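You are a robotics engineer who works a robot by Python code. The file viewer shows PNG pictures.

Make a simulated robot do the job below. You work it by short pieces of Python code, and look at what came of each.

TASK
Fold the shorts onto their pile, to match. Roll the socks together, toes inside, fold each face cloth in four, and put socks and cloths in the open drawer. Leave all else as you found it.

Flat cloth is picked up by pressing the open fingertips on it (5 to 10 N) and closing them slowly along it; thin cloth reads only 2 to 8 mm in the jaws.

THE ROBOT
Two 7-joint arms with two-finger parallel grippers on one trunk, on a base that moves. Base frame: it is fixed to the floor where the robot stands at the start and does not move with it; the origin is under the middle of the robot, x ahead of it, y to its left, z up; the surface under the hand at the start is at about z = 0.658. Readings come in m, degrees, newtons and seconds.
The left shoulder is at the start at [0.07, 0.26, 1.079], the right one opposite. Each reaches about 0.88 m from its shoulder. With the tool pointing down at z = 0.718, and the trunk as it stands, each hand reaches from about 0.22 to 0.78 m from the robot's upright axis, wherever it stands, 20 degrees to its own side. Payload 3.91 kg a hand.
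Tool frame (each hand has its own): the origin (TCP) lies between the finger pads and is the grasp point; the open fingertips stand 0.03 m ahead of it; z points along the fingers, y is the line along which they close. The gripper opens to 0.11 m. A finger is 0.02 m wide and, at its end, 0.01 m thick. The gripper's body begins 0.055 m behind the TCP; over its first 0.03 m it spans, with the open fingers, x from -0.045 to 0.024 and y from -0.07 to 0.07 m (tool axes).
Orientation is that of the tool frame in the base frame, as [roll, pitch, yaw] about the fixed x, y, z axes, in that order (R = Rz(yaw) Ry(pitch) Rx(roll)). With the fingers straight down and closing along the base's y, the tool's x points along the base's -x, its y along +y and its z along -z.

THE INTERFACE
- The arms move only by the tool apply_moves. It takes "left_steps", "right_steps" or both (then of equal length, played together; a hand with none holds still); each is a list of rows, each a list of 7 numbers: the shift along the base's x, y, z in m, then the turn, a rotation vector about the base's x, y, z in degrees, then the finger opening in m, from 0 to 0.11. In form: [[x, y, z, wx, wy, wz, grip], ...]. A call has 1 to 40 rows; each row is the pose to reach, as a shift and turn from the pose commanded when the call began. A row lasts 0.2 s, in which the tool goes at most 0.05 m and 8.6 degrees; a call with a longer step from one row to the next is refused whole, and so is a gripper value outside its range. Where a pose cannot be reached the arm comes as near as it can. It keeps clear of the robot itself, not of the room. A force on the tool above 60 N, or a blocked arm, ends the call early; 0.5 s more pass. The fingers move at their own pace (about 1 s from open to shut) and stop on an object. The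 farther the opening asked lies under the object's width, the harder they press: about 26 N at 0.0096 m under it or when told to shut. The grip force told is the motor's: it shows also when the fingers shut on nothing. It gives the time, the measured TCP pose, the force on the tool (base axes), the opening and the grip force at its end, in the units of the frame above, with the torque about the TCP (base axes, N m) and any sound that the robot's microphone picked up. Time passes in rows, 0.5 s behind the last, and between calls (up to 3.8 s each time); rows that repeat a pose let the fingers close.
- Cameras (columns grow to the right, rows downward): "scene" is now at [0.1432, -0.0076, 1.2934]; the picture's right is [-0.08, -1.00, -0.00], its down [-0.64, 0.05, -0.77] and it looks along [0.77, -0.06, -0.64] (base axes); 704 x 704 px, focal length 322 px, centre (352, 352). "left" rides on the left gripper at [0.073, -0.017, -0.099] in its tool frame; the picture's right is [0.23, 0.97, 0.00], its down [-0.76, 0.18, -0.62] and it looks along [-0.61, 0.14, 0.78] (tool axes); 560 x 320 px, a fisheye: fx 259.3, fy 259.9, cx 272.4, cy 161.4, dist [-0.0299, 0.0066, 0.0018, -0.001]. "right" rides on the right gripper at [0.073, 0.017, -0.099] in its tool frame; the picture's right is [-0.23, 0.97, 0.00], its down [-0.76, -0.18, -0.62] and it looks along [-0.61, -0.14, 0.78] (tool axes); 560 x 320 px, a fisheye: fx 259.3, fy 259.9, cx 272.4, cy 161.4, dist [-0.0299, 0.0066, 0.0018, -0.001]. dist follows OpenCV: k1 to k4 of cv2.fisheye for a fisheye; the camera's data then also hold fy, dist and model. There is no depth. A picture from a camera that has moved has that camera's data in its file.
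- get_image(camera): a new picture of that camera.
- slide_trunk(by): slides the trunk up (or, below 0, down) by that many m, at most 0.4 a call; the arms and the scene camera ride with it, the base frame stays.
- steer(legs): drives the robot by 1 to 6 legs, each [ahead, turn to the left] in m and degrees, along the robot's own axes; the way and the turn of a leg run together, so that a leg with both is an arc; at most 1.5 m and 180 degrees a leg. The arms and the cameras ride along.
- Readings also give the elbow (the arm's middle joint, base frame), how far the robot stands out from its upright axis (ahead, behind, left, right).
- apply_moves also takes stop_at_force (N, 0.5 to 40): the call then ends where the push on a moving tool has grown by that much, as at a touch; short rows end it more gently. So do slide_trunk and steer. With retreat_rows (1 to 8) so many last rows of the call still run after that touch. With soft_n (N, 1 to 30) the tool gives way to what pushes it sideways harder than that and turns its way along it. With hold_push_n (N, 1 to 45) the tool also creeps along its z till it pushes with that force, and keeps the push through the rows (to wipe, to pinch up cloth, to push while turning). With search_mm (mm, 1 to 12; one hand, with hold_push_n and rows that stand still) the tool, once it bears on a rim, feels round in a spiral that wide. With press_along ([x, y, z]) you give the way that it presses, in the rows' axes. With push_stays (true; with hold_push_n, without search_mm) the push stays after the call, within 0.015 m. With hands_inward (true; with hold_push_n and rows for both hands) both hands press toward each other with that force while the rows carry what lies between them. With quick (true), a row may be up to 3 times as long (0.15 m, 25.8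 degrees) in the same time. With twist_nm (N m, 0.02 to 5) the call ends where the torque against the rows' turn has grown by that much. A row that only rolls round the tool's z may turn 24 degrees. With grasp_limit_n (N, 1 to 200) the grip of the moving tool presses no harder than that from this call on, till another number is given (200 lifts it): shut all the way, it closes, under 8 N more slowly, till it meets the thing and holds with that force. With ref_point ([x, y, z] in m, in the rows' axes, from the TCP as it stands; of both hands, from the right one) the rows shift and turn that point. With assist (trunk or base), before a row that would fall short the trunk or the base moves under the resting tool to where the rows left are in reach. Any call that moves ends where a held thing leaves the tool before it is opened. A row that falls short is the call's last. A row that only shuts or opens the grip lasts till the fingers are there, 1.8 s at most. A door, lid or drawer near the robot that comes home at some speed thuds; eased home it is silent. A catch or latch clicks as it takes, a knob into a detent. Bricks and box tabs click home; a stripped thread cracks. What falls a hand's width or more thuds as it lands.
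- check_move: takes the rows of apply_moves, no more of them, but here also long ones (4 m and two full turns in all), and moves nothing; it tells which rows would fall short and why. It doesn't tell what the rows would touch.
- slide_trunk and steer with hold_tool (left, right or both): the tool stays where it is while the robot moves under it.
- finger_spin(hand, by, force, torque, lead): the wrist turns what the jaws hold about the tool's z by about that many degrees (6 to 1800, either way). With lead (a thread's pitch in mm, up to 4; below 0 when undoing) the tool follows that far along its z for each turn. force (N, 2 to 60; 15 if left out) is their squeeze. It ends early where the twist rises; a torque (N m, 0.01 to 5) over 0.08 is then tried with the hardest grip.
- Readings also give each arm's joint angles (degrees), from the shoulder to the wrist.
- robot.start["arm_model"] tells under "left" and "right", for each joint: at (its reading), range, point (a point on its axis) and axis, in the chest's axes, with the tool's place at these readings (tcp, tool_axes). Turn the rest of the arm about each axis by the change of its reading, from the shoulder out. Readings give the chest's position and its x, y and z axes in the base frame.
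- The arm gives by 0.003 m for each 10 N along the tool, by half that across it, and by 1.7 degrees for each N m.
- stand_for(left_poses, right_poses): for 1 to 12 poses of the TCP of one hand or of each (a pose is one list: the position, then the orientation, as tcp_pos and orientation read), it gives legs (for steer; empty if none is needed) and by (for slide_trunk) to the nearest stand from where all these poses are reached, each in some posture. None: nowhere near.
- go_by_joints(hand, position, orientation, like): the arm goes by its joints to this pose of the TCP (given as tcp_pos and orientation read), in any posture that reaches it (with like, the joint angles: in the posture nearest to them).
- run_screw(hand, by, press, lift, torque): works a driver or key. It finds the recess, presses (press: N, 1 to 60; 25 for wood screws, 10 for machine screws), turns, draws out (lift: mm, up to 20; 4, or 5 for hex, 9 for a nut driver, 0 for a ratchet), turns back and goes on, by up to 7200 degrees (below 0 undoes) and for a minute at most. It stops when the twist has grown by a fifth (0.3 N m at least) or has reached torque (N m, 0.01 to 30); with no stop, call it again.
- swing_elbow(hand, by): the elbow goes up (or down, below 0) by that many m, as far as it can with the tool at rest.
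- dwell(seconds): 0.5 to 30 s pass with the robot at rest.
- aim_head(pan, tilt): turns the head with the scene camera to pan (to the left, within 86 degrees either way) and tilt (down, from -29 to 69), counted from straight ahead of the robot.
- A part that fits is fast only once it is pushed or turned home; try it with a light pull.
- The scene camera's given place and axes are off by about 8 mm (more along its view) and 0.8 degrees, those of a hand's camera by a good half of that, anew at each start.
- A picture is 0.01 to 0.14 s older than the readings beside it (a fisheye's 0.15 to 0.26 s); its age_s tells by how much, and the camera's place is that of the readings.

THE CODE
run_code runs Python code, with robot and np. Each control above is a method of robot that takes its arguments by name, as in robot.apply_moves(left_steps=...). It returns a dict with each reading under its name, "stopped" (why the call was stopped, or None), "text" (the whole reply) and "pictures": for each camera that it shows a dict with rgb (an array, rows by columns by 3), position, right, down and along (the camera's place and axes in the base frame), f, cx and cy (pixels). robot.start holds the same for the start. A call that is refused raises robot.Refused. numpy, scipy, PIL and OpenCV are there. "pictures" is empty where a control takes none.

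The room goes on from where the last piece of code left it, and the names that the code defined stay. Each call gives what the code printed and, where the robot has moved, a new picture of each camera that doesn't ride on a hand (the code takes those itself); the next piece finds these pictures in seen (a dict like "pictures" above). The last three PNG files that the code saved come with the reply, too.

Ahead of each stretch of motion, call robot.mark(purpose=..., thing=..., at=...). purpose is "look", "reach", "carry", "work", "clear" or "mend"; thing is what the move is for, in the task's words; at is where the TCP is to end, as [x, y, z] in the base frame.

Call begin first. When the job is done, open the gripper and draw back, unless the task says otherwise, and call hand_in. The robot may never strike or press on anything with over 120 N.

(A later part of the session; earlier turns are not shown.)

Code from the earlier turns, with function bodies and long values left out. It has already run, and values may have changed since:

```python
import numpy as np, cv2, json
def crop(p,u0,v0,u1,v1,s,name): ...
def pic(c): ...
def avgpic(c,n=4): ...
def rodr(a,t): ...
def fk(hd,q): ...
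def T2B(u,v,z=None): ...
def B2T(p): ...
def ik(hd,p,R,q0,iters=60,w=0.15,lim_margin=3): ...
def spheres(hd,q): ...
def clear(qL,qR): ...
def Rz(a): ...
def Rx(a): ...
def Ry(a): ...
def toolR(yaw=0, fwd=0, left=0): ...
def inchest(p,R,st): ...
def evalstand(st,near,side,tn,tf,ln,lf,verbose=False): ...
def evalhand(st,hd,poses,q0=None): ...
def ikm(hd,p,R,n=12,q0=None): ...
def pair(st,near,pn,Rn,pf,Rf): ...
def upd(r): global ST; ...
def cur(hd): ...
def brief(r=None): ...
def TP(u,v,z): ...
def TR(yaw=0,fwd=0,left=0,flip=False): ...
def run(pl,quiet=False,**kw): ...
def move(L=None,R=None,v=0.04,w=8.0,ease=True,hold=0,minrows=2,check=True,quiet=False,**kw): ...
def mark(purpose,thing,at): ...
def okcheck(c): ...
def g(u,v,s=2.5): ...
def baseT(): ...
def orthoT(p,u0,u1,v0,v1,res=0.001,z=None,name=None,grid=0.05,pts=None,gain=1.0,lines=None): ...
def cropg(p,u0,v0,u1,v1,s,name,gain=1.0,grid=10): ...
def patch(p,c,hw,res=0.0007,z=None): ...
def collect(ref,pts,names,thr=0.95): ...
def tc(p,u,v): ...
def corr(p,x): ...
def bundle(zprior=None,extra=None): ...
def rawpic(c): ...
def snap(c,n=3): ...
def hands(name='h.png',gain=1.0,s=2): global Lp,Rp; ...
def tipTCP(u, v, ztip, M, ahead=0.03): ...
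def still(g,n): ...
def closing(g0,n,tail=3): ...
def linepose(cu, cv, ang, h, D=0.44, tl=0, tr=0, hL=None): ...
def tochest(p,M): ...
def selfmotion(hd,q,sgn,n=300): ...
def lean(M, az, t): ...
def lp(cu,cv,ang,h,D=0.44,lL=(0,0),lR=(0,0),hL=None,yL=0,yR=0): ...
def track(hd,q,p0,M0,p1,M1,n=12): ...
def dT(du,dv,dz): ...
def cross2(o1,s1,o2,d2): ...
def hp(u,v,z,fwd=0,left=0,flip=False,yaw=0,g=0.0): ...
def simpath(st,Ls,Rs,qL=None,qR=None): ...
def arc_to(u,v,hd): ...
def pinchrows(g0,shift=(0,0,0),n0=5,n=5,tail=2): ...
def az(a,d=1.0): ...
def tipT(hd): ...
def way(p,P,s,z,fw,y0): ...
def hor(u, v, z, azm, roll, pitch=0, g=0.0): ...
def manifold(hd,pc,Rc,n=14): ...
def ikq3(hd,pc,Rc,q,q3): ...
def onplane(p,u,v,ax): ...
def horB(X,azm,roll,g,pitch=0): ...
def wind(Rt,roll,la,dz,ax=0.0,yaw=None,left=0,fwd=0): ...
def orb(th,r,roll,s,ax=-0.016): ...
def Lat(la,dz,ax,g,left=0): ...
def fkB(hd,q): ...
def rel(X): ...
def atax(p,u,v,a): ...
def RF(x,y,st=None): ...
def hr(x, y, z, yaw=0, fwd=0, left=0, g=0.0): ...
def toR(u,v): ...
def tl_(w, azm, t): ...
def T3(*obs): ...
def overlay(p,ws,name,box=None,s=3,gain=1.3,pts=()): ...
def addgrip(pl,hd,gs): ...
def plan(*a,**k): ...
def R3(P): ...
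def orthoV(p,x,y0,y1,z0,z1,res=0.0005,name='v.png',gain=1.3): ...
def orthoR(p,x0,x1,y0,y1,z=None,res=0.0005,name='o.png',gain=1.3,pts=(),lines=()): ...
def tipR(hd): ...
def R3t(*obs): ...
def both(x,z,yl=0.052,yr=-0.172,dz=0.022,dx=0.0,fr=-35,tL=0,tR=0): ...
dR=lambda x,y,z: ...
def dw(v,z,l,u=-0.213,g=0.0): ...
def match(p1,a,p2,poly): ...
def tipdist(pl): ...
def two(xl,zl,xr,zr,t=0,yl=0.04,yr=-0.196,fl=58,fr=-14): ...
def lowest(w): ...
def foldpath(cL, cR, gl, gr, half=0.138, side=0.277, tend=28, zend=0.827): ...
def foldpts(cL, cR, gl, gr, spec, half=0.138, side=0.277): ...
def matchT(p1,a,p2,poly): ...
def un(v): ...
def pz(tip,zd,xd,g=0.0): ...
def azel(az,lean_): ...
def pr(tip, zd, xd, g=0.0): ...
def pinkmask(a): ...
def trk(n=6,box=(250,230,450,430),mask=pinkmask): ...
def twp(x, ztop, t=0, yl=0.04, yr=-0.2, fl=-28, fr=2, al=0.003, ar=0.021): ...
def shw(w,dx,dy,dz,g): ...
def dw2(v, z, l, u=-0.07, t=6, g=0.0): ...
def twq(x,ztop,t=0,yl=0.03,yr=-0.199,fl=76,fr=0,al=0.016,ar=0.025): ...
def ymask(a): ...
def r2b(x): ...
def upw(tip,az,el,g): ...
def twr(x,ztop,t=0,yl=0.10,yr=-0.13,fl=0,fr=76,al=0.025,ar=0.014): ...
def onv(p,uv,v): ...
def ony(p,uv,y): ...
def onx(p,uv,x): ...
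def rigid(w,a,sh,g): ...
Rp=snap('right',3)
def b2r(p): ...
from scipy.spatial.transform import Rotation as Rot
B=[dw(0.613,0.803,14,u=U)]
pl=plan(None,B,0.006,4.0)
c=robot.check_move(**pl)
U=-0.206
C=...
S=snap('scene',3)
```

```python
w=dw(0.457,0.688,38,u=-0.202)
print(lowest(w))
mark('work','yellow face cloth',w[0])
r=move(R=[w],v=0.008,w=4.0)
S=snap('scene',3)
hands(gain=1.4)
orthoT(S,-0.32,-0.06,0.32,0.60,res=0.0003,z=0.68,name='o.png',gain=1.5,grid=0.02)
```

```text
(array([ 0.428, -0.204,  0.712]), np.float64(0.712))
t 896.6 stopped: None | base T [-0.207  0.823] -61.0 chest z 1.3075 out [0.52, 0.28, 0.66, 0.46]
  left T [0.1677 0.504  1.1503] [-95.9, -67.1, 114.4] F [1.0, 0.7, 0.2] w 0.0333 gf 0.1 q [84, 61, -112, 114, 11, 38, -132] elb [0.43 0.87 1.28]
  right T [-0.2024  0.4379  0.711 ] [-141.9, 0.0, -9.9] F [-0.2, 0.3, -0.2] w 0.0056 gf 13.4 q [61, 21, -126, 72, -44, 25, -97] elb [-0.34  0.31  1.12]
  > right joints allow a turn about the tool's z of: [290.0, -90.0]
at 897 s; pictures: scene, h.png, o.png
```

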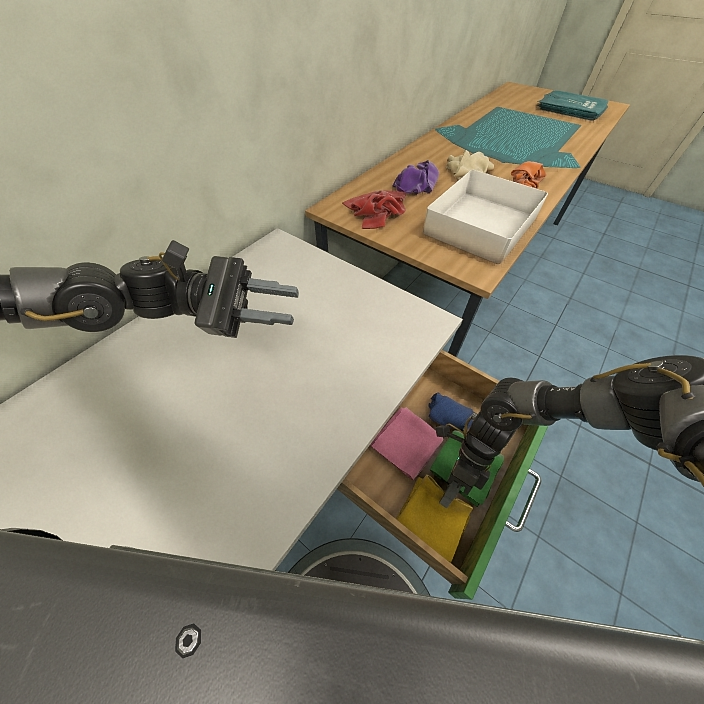

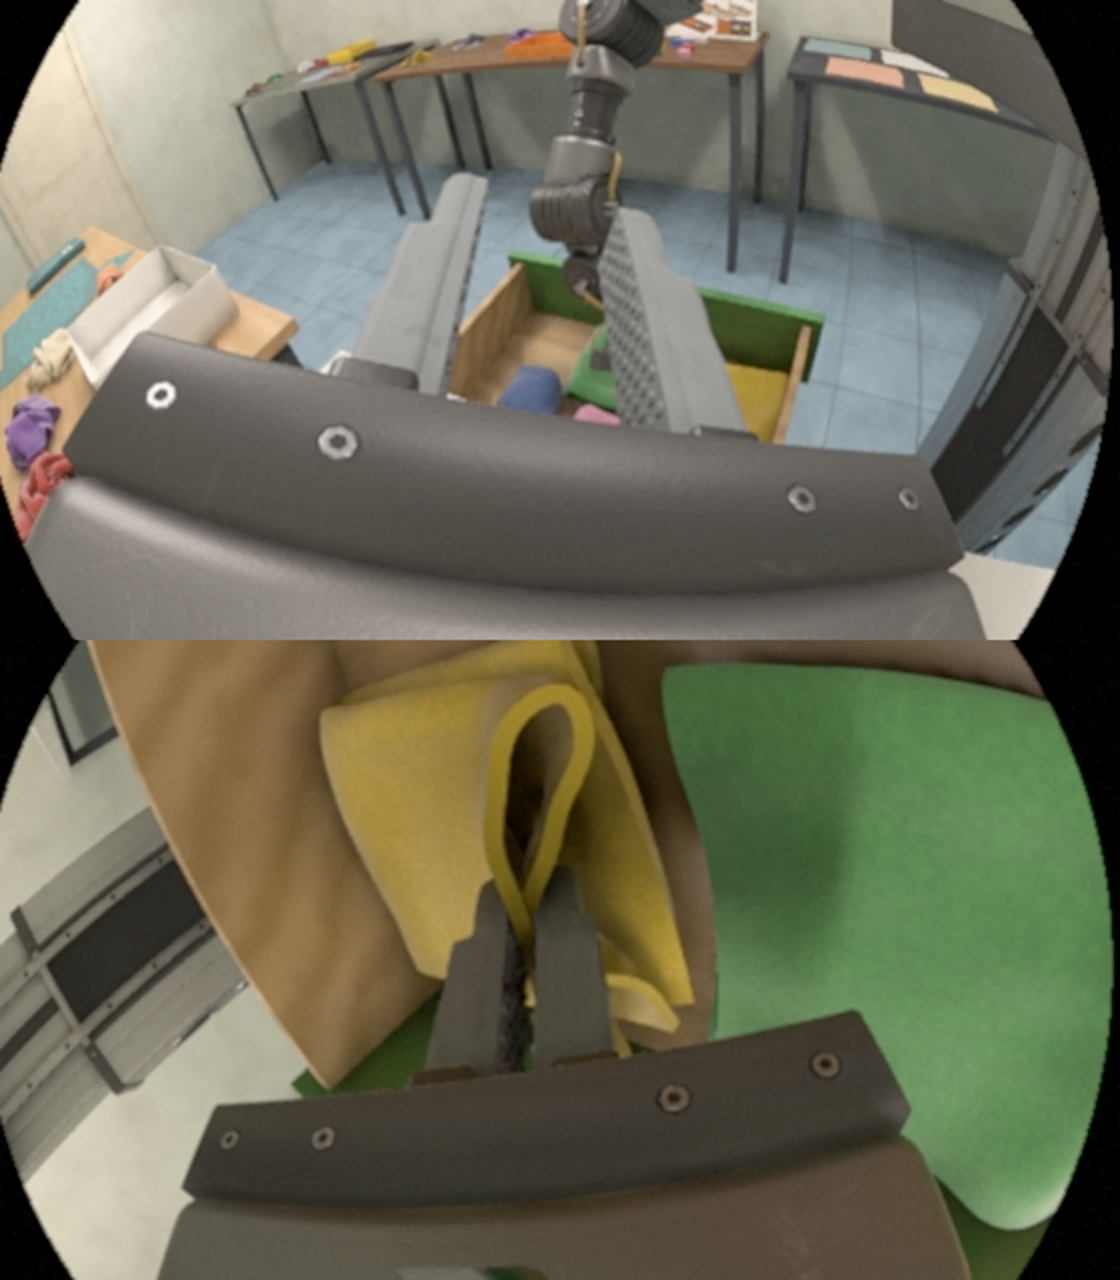

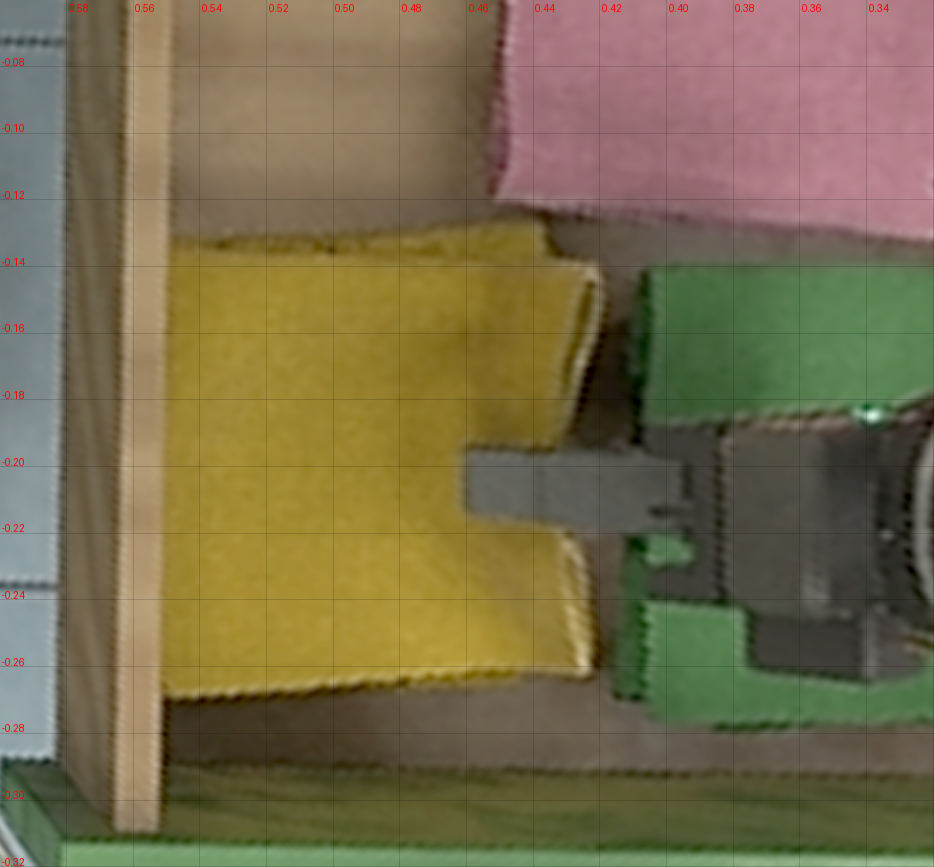

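```python
W=[dw(0.441,0.697,38,u=-0.202,g=0.02),dw(0.42,0.713,38,u=-0.202,g=0.02),dw(0.402,0.75,37,u=-0.203,g=0.022)]
pl=plan(None,W,0.012,4.0)
rows=[[0,0,0,0,0,0,0.02]]+[list(x[:6])+[0.02] for x in pl['right_steps']]
W2=W+[dw(0.392,0.83,34,u=-0.21,g=0.04),dw(0.385,0.93,30,u=-0.24,g=0.06),dw(0.38,1.0,28,u=-0.28,g=0.06)]
# slow first part, quicker rise, in one call
p0=cur('right')
def row(w):
    d=np.array(w[0])-p0[0]; rv=Rot.from_matrix(w[1]@p0[1].T).as_rotvec(degrees=True); return [*d,*rv,w[2]]
print(np.round(rows,3))
rows=rows[:-1]
seq=[dw(0.402,0.75,37,u=-0.203,g=0.02),dw(0.397,0.775,36,u=-0.204,g=0.025),dw(0.394,0.81,35,u=-0.207,g=0.035),dw(0.391,0.85,33,u=-0.214,g=0.05),dw(0.388,0.89,31,u=-0.225,g=0.06),dw(0.385,0.93,30,u=-0.24,g=0.06),dw(0.382,0.965,29,u=-0.258,g=0.06),dw(0.381,0.99,28,u=-0.273,g=0.06),dw(0.38,1.0,28,u=-0.28,g=0.06)]
rows+= [row(w) for w in seq]
print(np.round(rows,3))
c=robot.check_move(right_steps=rows); print(c['text'][:300])
```

```text
[[ 0.000e+00  0.000e+00  0.000e+00  0.000e+00  0.000e+00  0.000e+00
   2.000e-02]
 [-1.000e-03 -4.000e-03  2.000e-03 -2.500e-02  4.000e-03  0.000e+00
   2.000e-02]
 [-2.000e-03 -1.200e-02  7.000e-03 -7.500e-02  1.300e-02 -0.000e+00
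   2.000e-02]
 [-3.000e-03 -2.100e-02  1.400e-02 -9.900e-02  1.700e-02  0.000e+00
   2.000e-02]
 [-5.000e-03 -3.100e-02  2.100e-02 -9.900e-02  1.700e-02  0.000e+00
   2.000e-02]
 [-6.000e-03 -3.800e-02  2.900e-02 -1.980e-01  3.400e-02  0.000e+00
   2.000e-02]
 [-8.000e-03 -4.400e-02  3.800e-02 -4.740e-01  8.300e-02  0.000e+00
   2.000e-02]
 [-9.000e-03 -4.900e-02  4.900e-02 -7.510e-01  1.310e-01  0.000e+00
   2.000e-02]
 [-1.000e-02 -5.200e-02  5.800e-02 -9.730e-01  1.700e-01  0.000e+00
   2.000e-02]
 [-1.000e-02 -5.300e-02  6.300e-02 -1.084e+00  1.890e-01  0.000e+00
   2.000e-02]]
[[ 0.000e+00  0.000e+00  0.000e+00  0.000e+00  0.000e+00  0.000e+00
   2.000e-02]
 [-1.000e-03 -4.000e-03  2.000e-03 -2.500e-02  4.000e-03  0.000e+00
   2.000e-02]
 [-2.000e-03 -1.200e-02  7.000e-03 -7.500e-02  1.300e-02 -0.000e+00
   2.000e-02]
 [-3.000e-03 -2.100e-02  1.400e-02 -9.900e-02  1.700e-02  0.000e+00
   2.000e-02]
 [-5.000e-03 -3.100e-02  2.100e-02 -9.900e-02  1.700e-02  0.000e+00
   2.000e-02]
 [-6.000e-03 -3.800e-02  2.900e-02 -1.980e-01  3.400e-02  0.000e+00
   2.000e-02]
 [-8.000e-03 -4.400e-02  3.800e-02 -4.740e-01  8.300e-02  0.000e+00
   2.000e-02]
 [-9.000e-03 -4.900e-02  4.900e-02 -7.510e-01  1.310e-01  0.000e+00
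   2.000e-02]
 [-1.000e-02 -5.200e-02  5.800e-02 -9.730e-01  1.700e-01  0.000e+00
   2.000e-02]
 [-1.000e-02 -5.300e-02  6.300e-02 -1.084e+00  1.890e-01  0.000e+00
   2.000e-02]
 [-1.200e-02 -5.700e-02  8.800e-02 -2.069e+00  3.610e-01  0.000e+00
   2.500e-02]
 [-1.500e-02 -5.900e-02  1.240e-01 -3.054e+00  5.330e-01  0.000e+00
   3.500e-02]
 [-2.200e-02 -6.000e-02  1.640e-01 -5.024e+00  8.770e-01  0.000e+00
   5.000e-02]
 [-3.300e-02 -6.100e-02  2.050e-01 -6.994e+00  1.221e+00  0.000e+00
   6.000e-02]
 [-4.900e-02 -6.000e-02  2.450e-01 -7.979e+00  1.393e+00  0.000e+00
   6.000e-02]
 [-6.700e-02 -6.000e-02  2.800e-01 -8.964e+00  1.565e+00  0.000e+00
   6.000e-02]
 [-8.200e-02 -5.800e-02  3.050e-01 -9.950e+00  1.736e+00  0.000e+00
   6.000e-02]
 [-8.900e-02 -5.800e-02  3.150e-01 -9.950e+00  1.736e+00  0.000e+00
   6.000e-02]]
every row is in reach
at 897 s; pictures: scene
```

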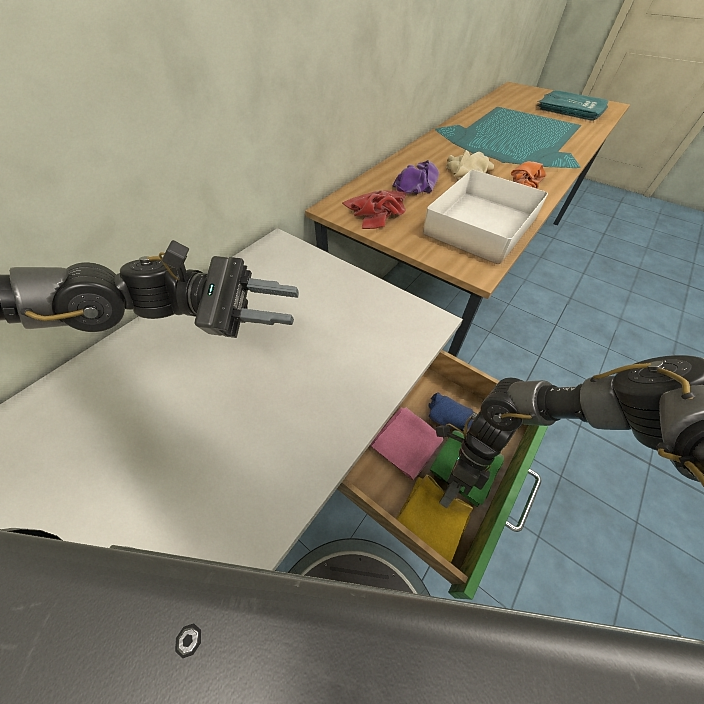

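```python
mark('clear','yellow face cloth',seq[2][0])
r=run({'right_steps':[list(map(float,x)) for x in rows[:12]]})
S=snap('scene',3)
hands(gain=1.4)
orthoT(S,-0.32,0.04,0.12,0.60,res=0.0005,z=0.675,name='o.png',gain=1.5)
orthoT(Rp,-0.32,-0.10,0.34,0.58,res=0.0003,z=0.672,name='o2.png',gain=1.4,grid=0.02)
```

```text
t 900.0 stopped: None | base T [-0.207  0.823] -61.0 chest z 1.3075 out [0.56, 0.28, 0.66, 0.51]
  left T [0.1676 0.5041 1.1503] [-95.9, -67.1, 114.3] F [0.8, 0.7, 0.2] w 0.0333 gf 0.1 q [84, 61, -112, 114, 11, 38, -132] elb [0.43 0.87 1.28]
  right T [-0.2073  0.3768  0.8354] [-144.9, 0.0, -10.0] F [-0.4, 0.5, -0.3] w 0.0347 gf 0.1 q [77, 30, -122, 89, -52, 25, -93] elb [-0.39  0.27  1.22]
  > right joints allow a turn about the tool's z of: [270.0, -90.0]
at 900 s; pictures: scene, h.png, o.png, o2.png
```

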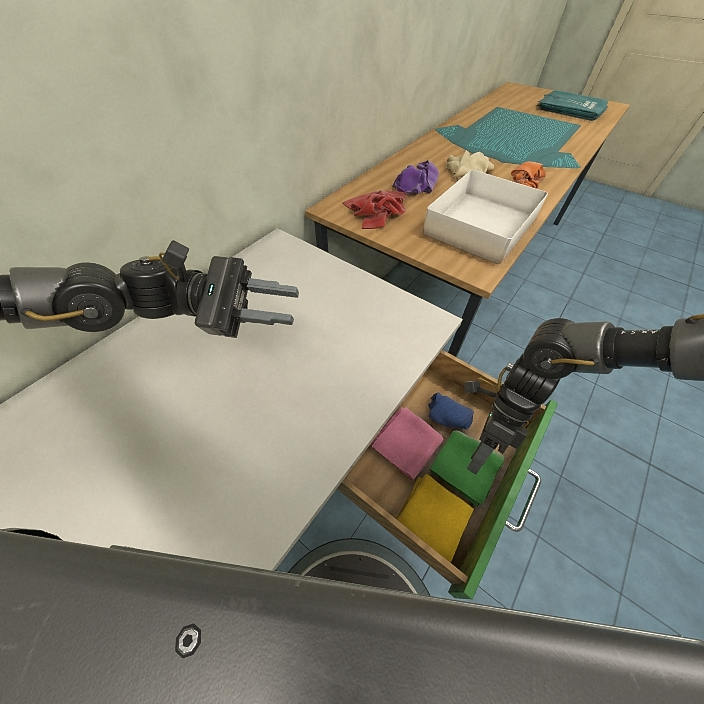

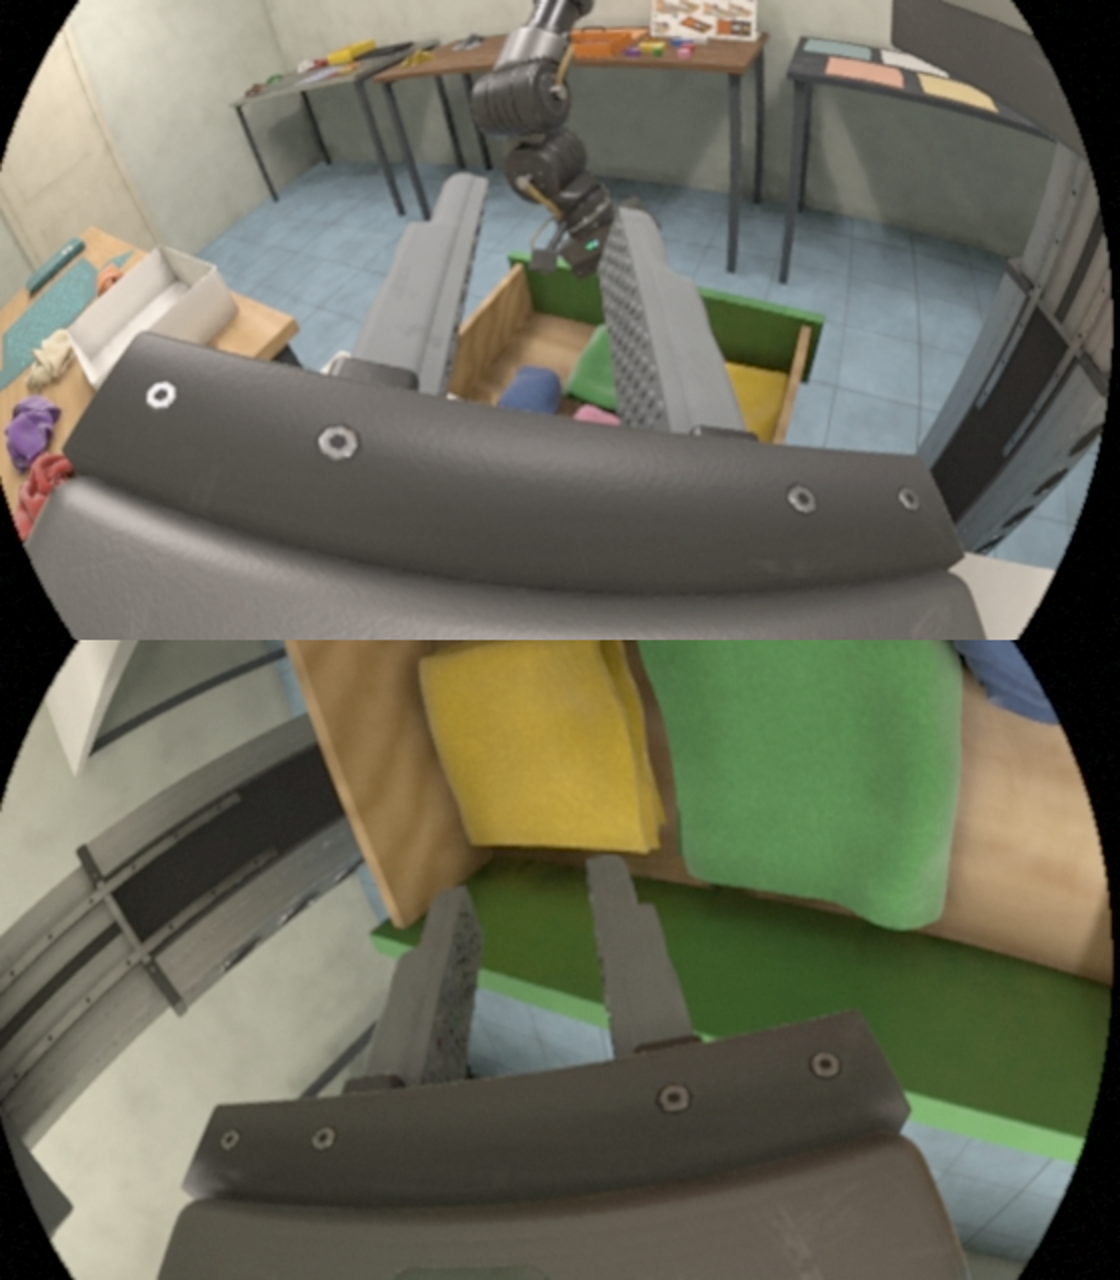

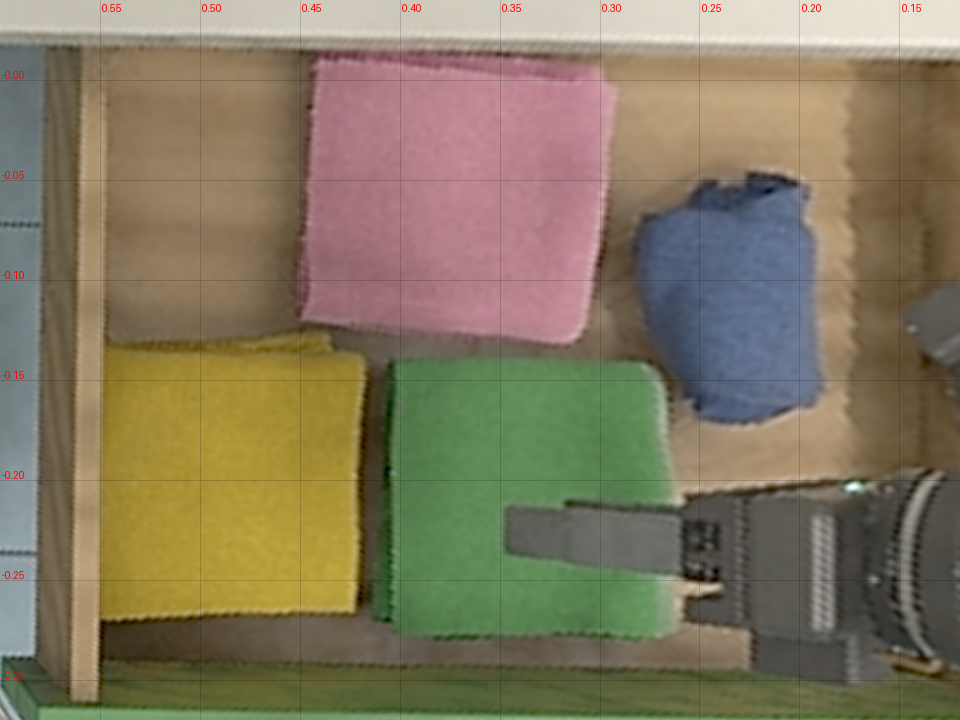

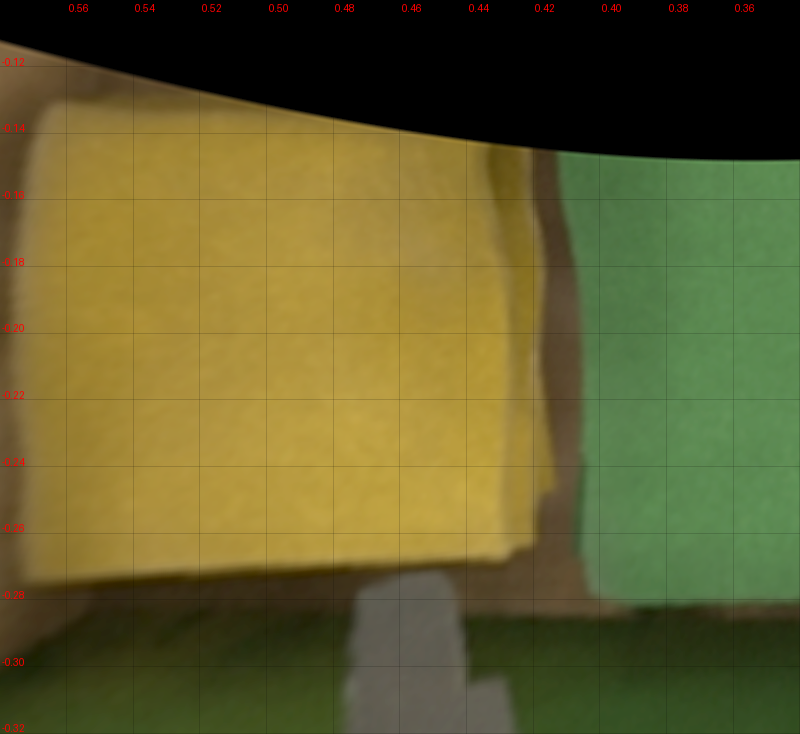

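```python
L0=cur('left')
W=[dw(0.388,0.90,31,u=-0.228,g=0.07),dw(0.385,0.98,29,u=-0.27,g=0.08),dw(0.385,1.04,28,u=-0.33,g=0.08)]
mark('clear','yellow face cloth',W[-1][0])
r=move(L=[(L0[0],L0[1],0.08)]*3,R=W,v=0.04)
S=snap('scene',3)
orthoT(S,-0.32,0.04,0.12,0.60,res=0.0005,z=0.675,name='o.png',gain=1.5)
cropg(S,330,340,570,610,4,'c.png',gain=1.4)
```

```text
t 902.2 stopped: None | base T [-0.207  0.823] -61.0 chest z 1.3068 out [0.52, 0.28, 0.66, 0.64]
  left T [0.1671 0.5039 1.15  ] [-95.8, -67.2, 114.3] F [0.9, 0.7, 0.2] w 0.0798 gf 0.1 q [84, 61, -112, 114, 10, 38, -132] elb [0.43 0.87 1.27]
  right T [-0.3299  0.3714  1.0662] [-152.1, -0.1, -10.0] F [-0.1, 0.5, -0.2] w 0.0801 gf 0.1 q [111, 58, -120, 126, -71, 30, -84] elb [-0.56  0.3   1.37]
  > left joints allow a turn about the tool's z of: [40.0, -310.0]
  > right joints allow a turn about the tool's z of: [250.0, -80.0]
at 902 s; pictures: scene, o.png, c.png
```

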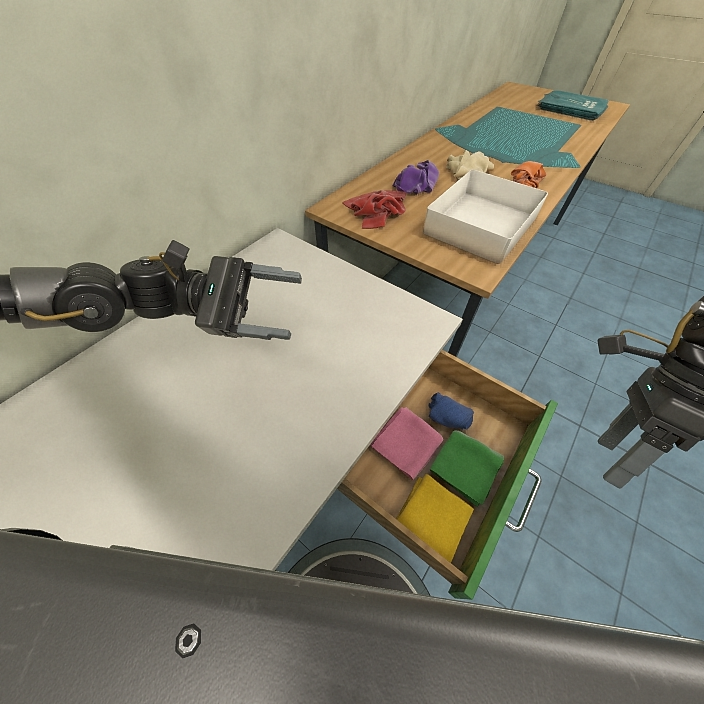

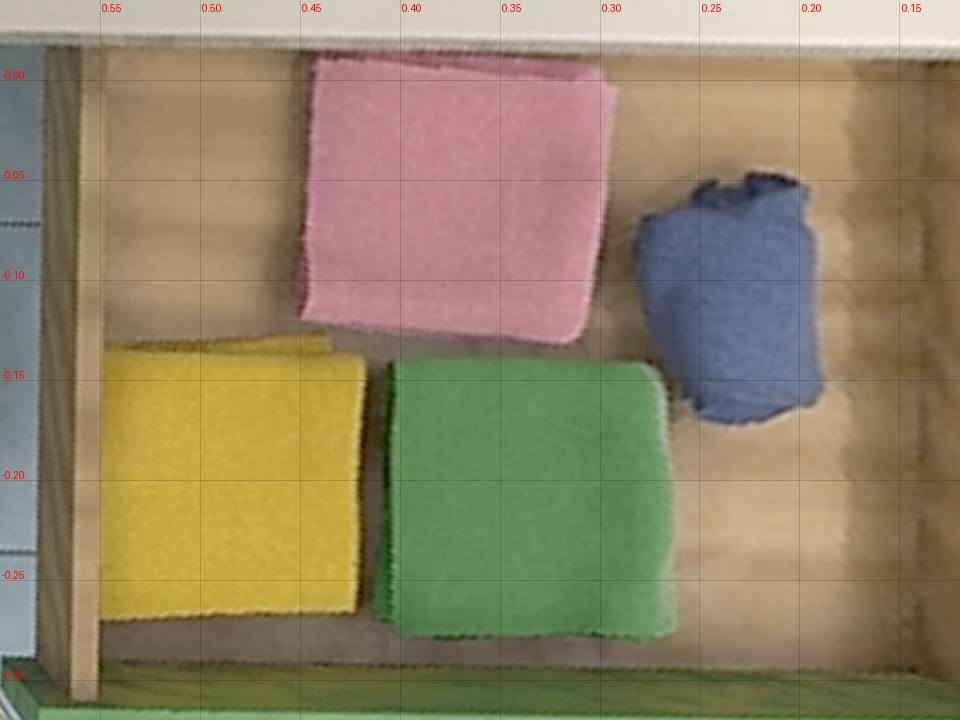

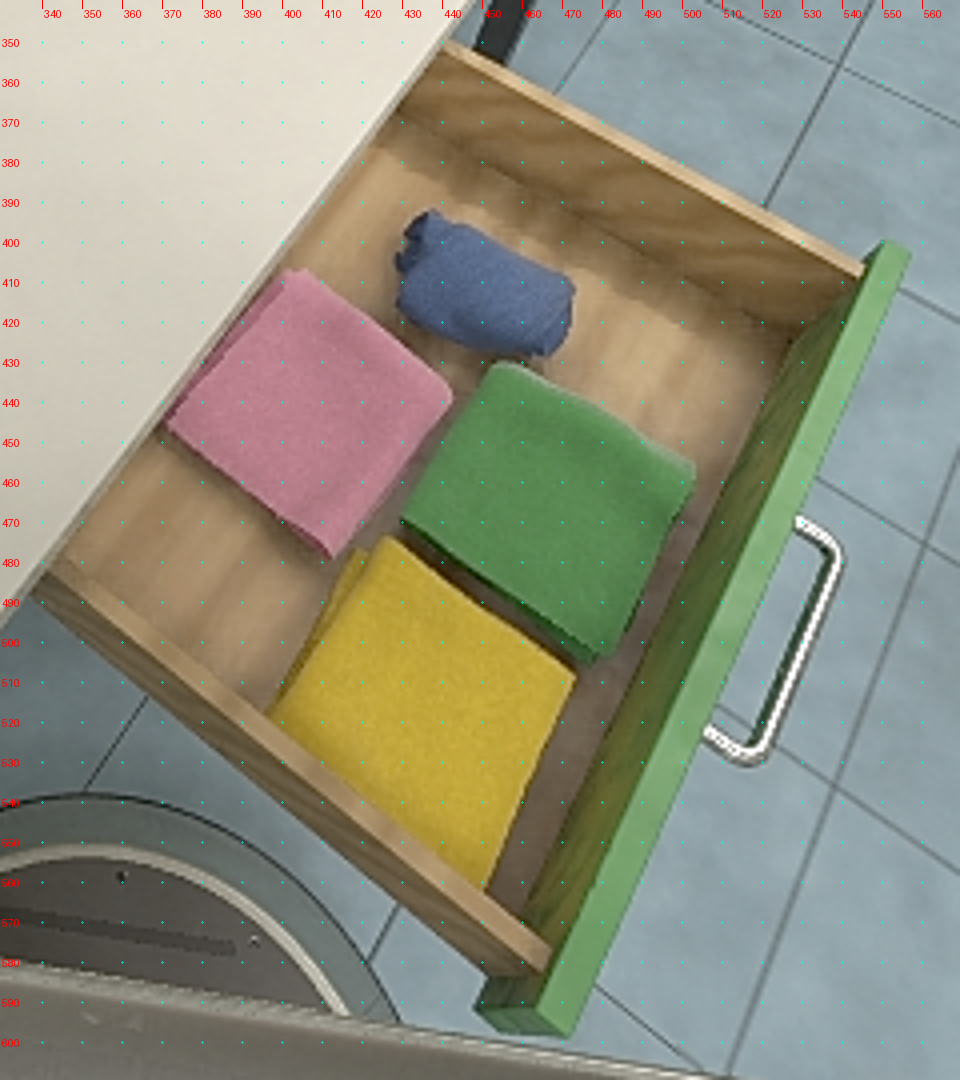

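Request:
hand_in()

```text
Handed in.
```

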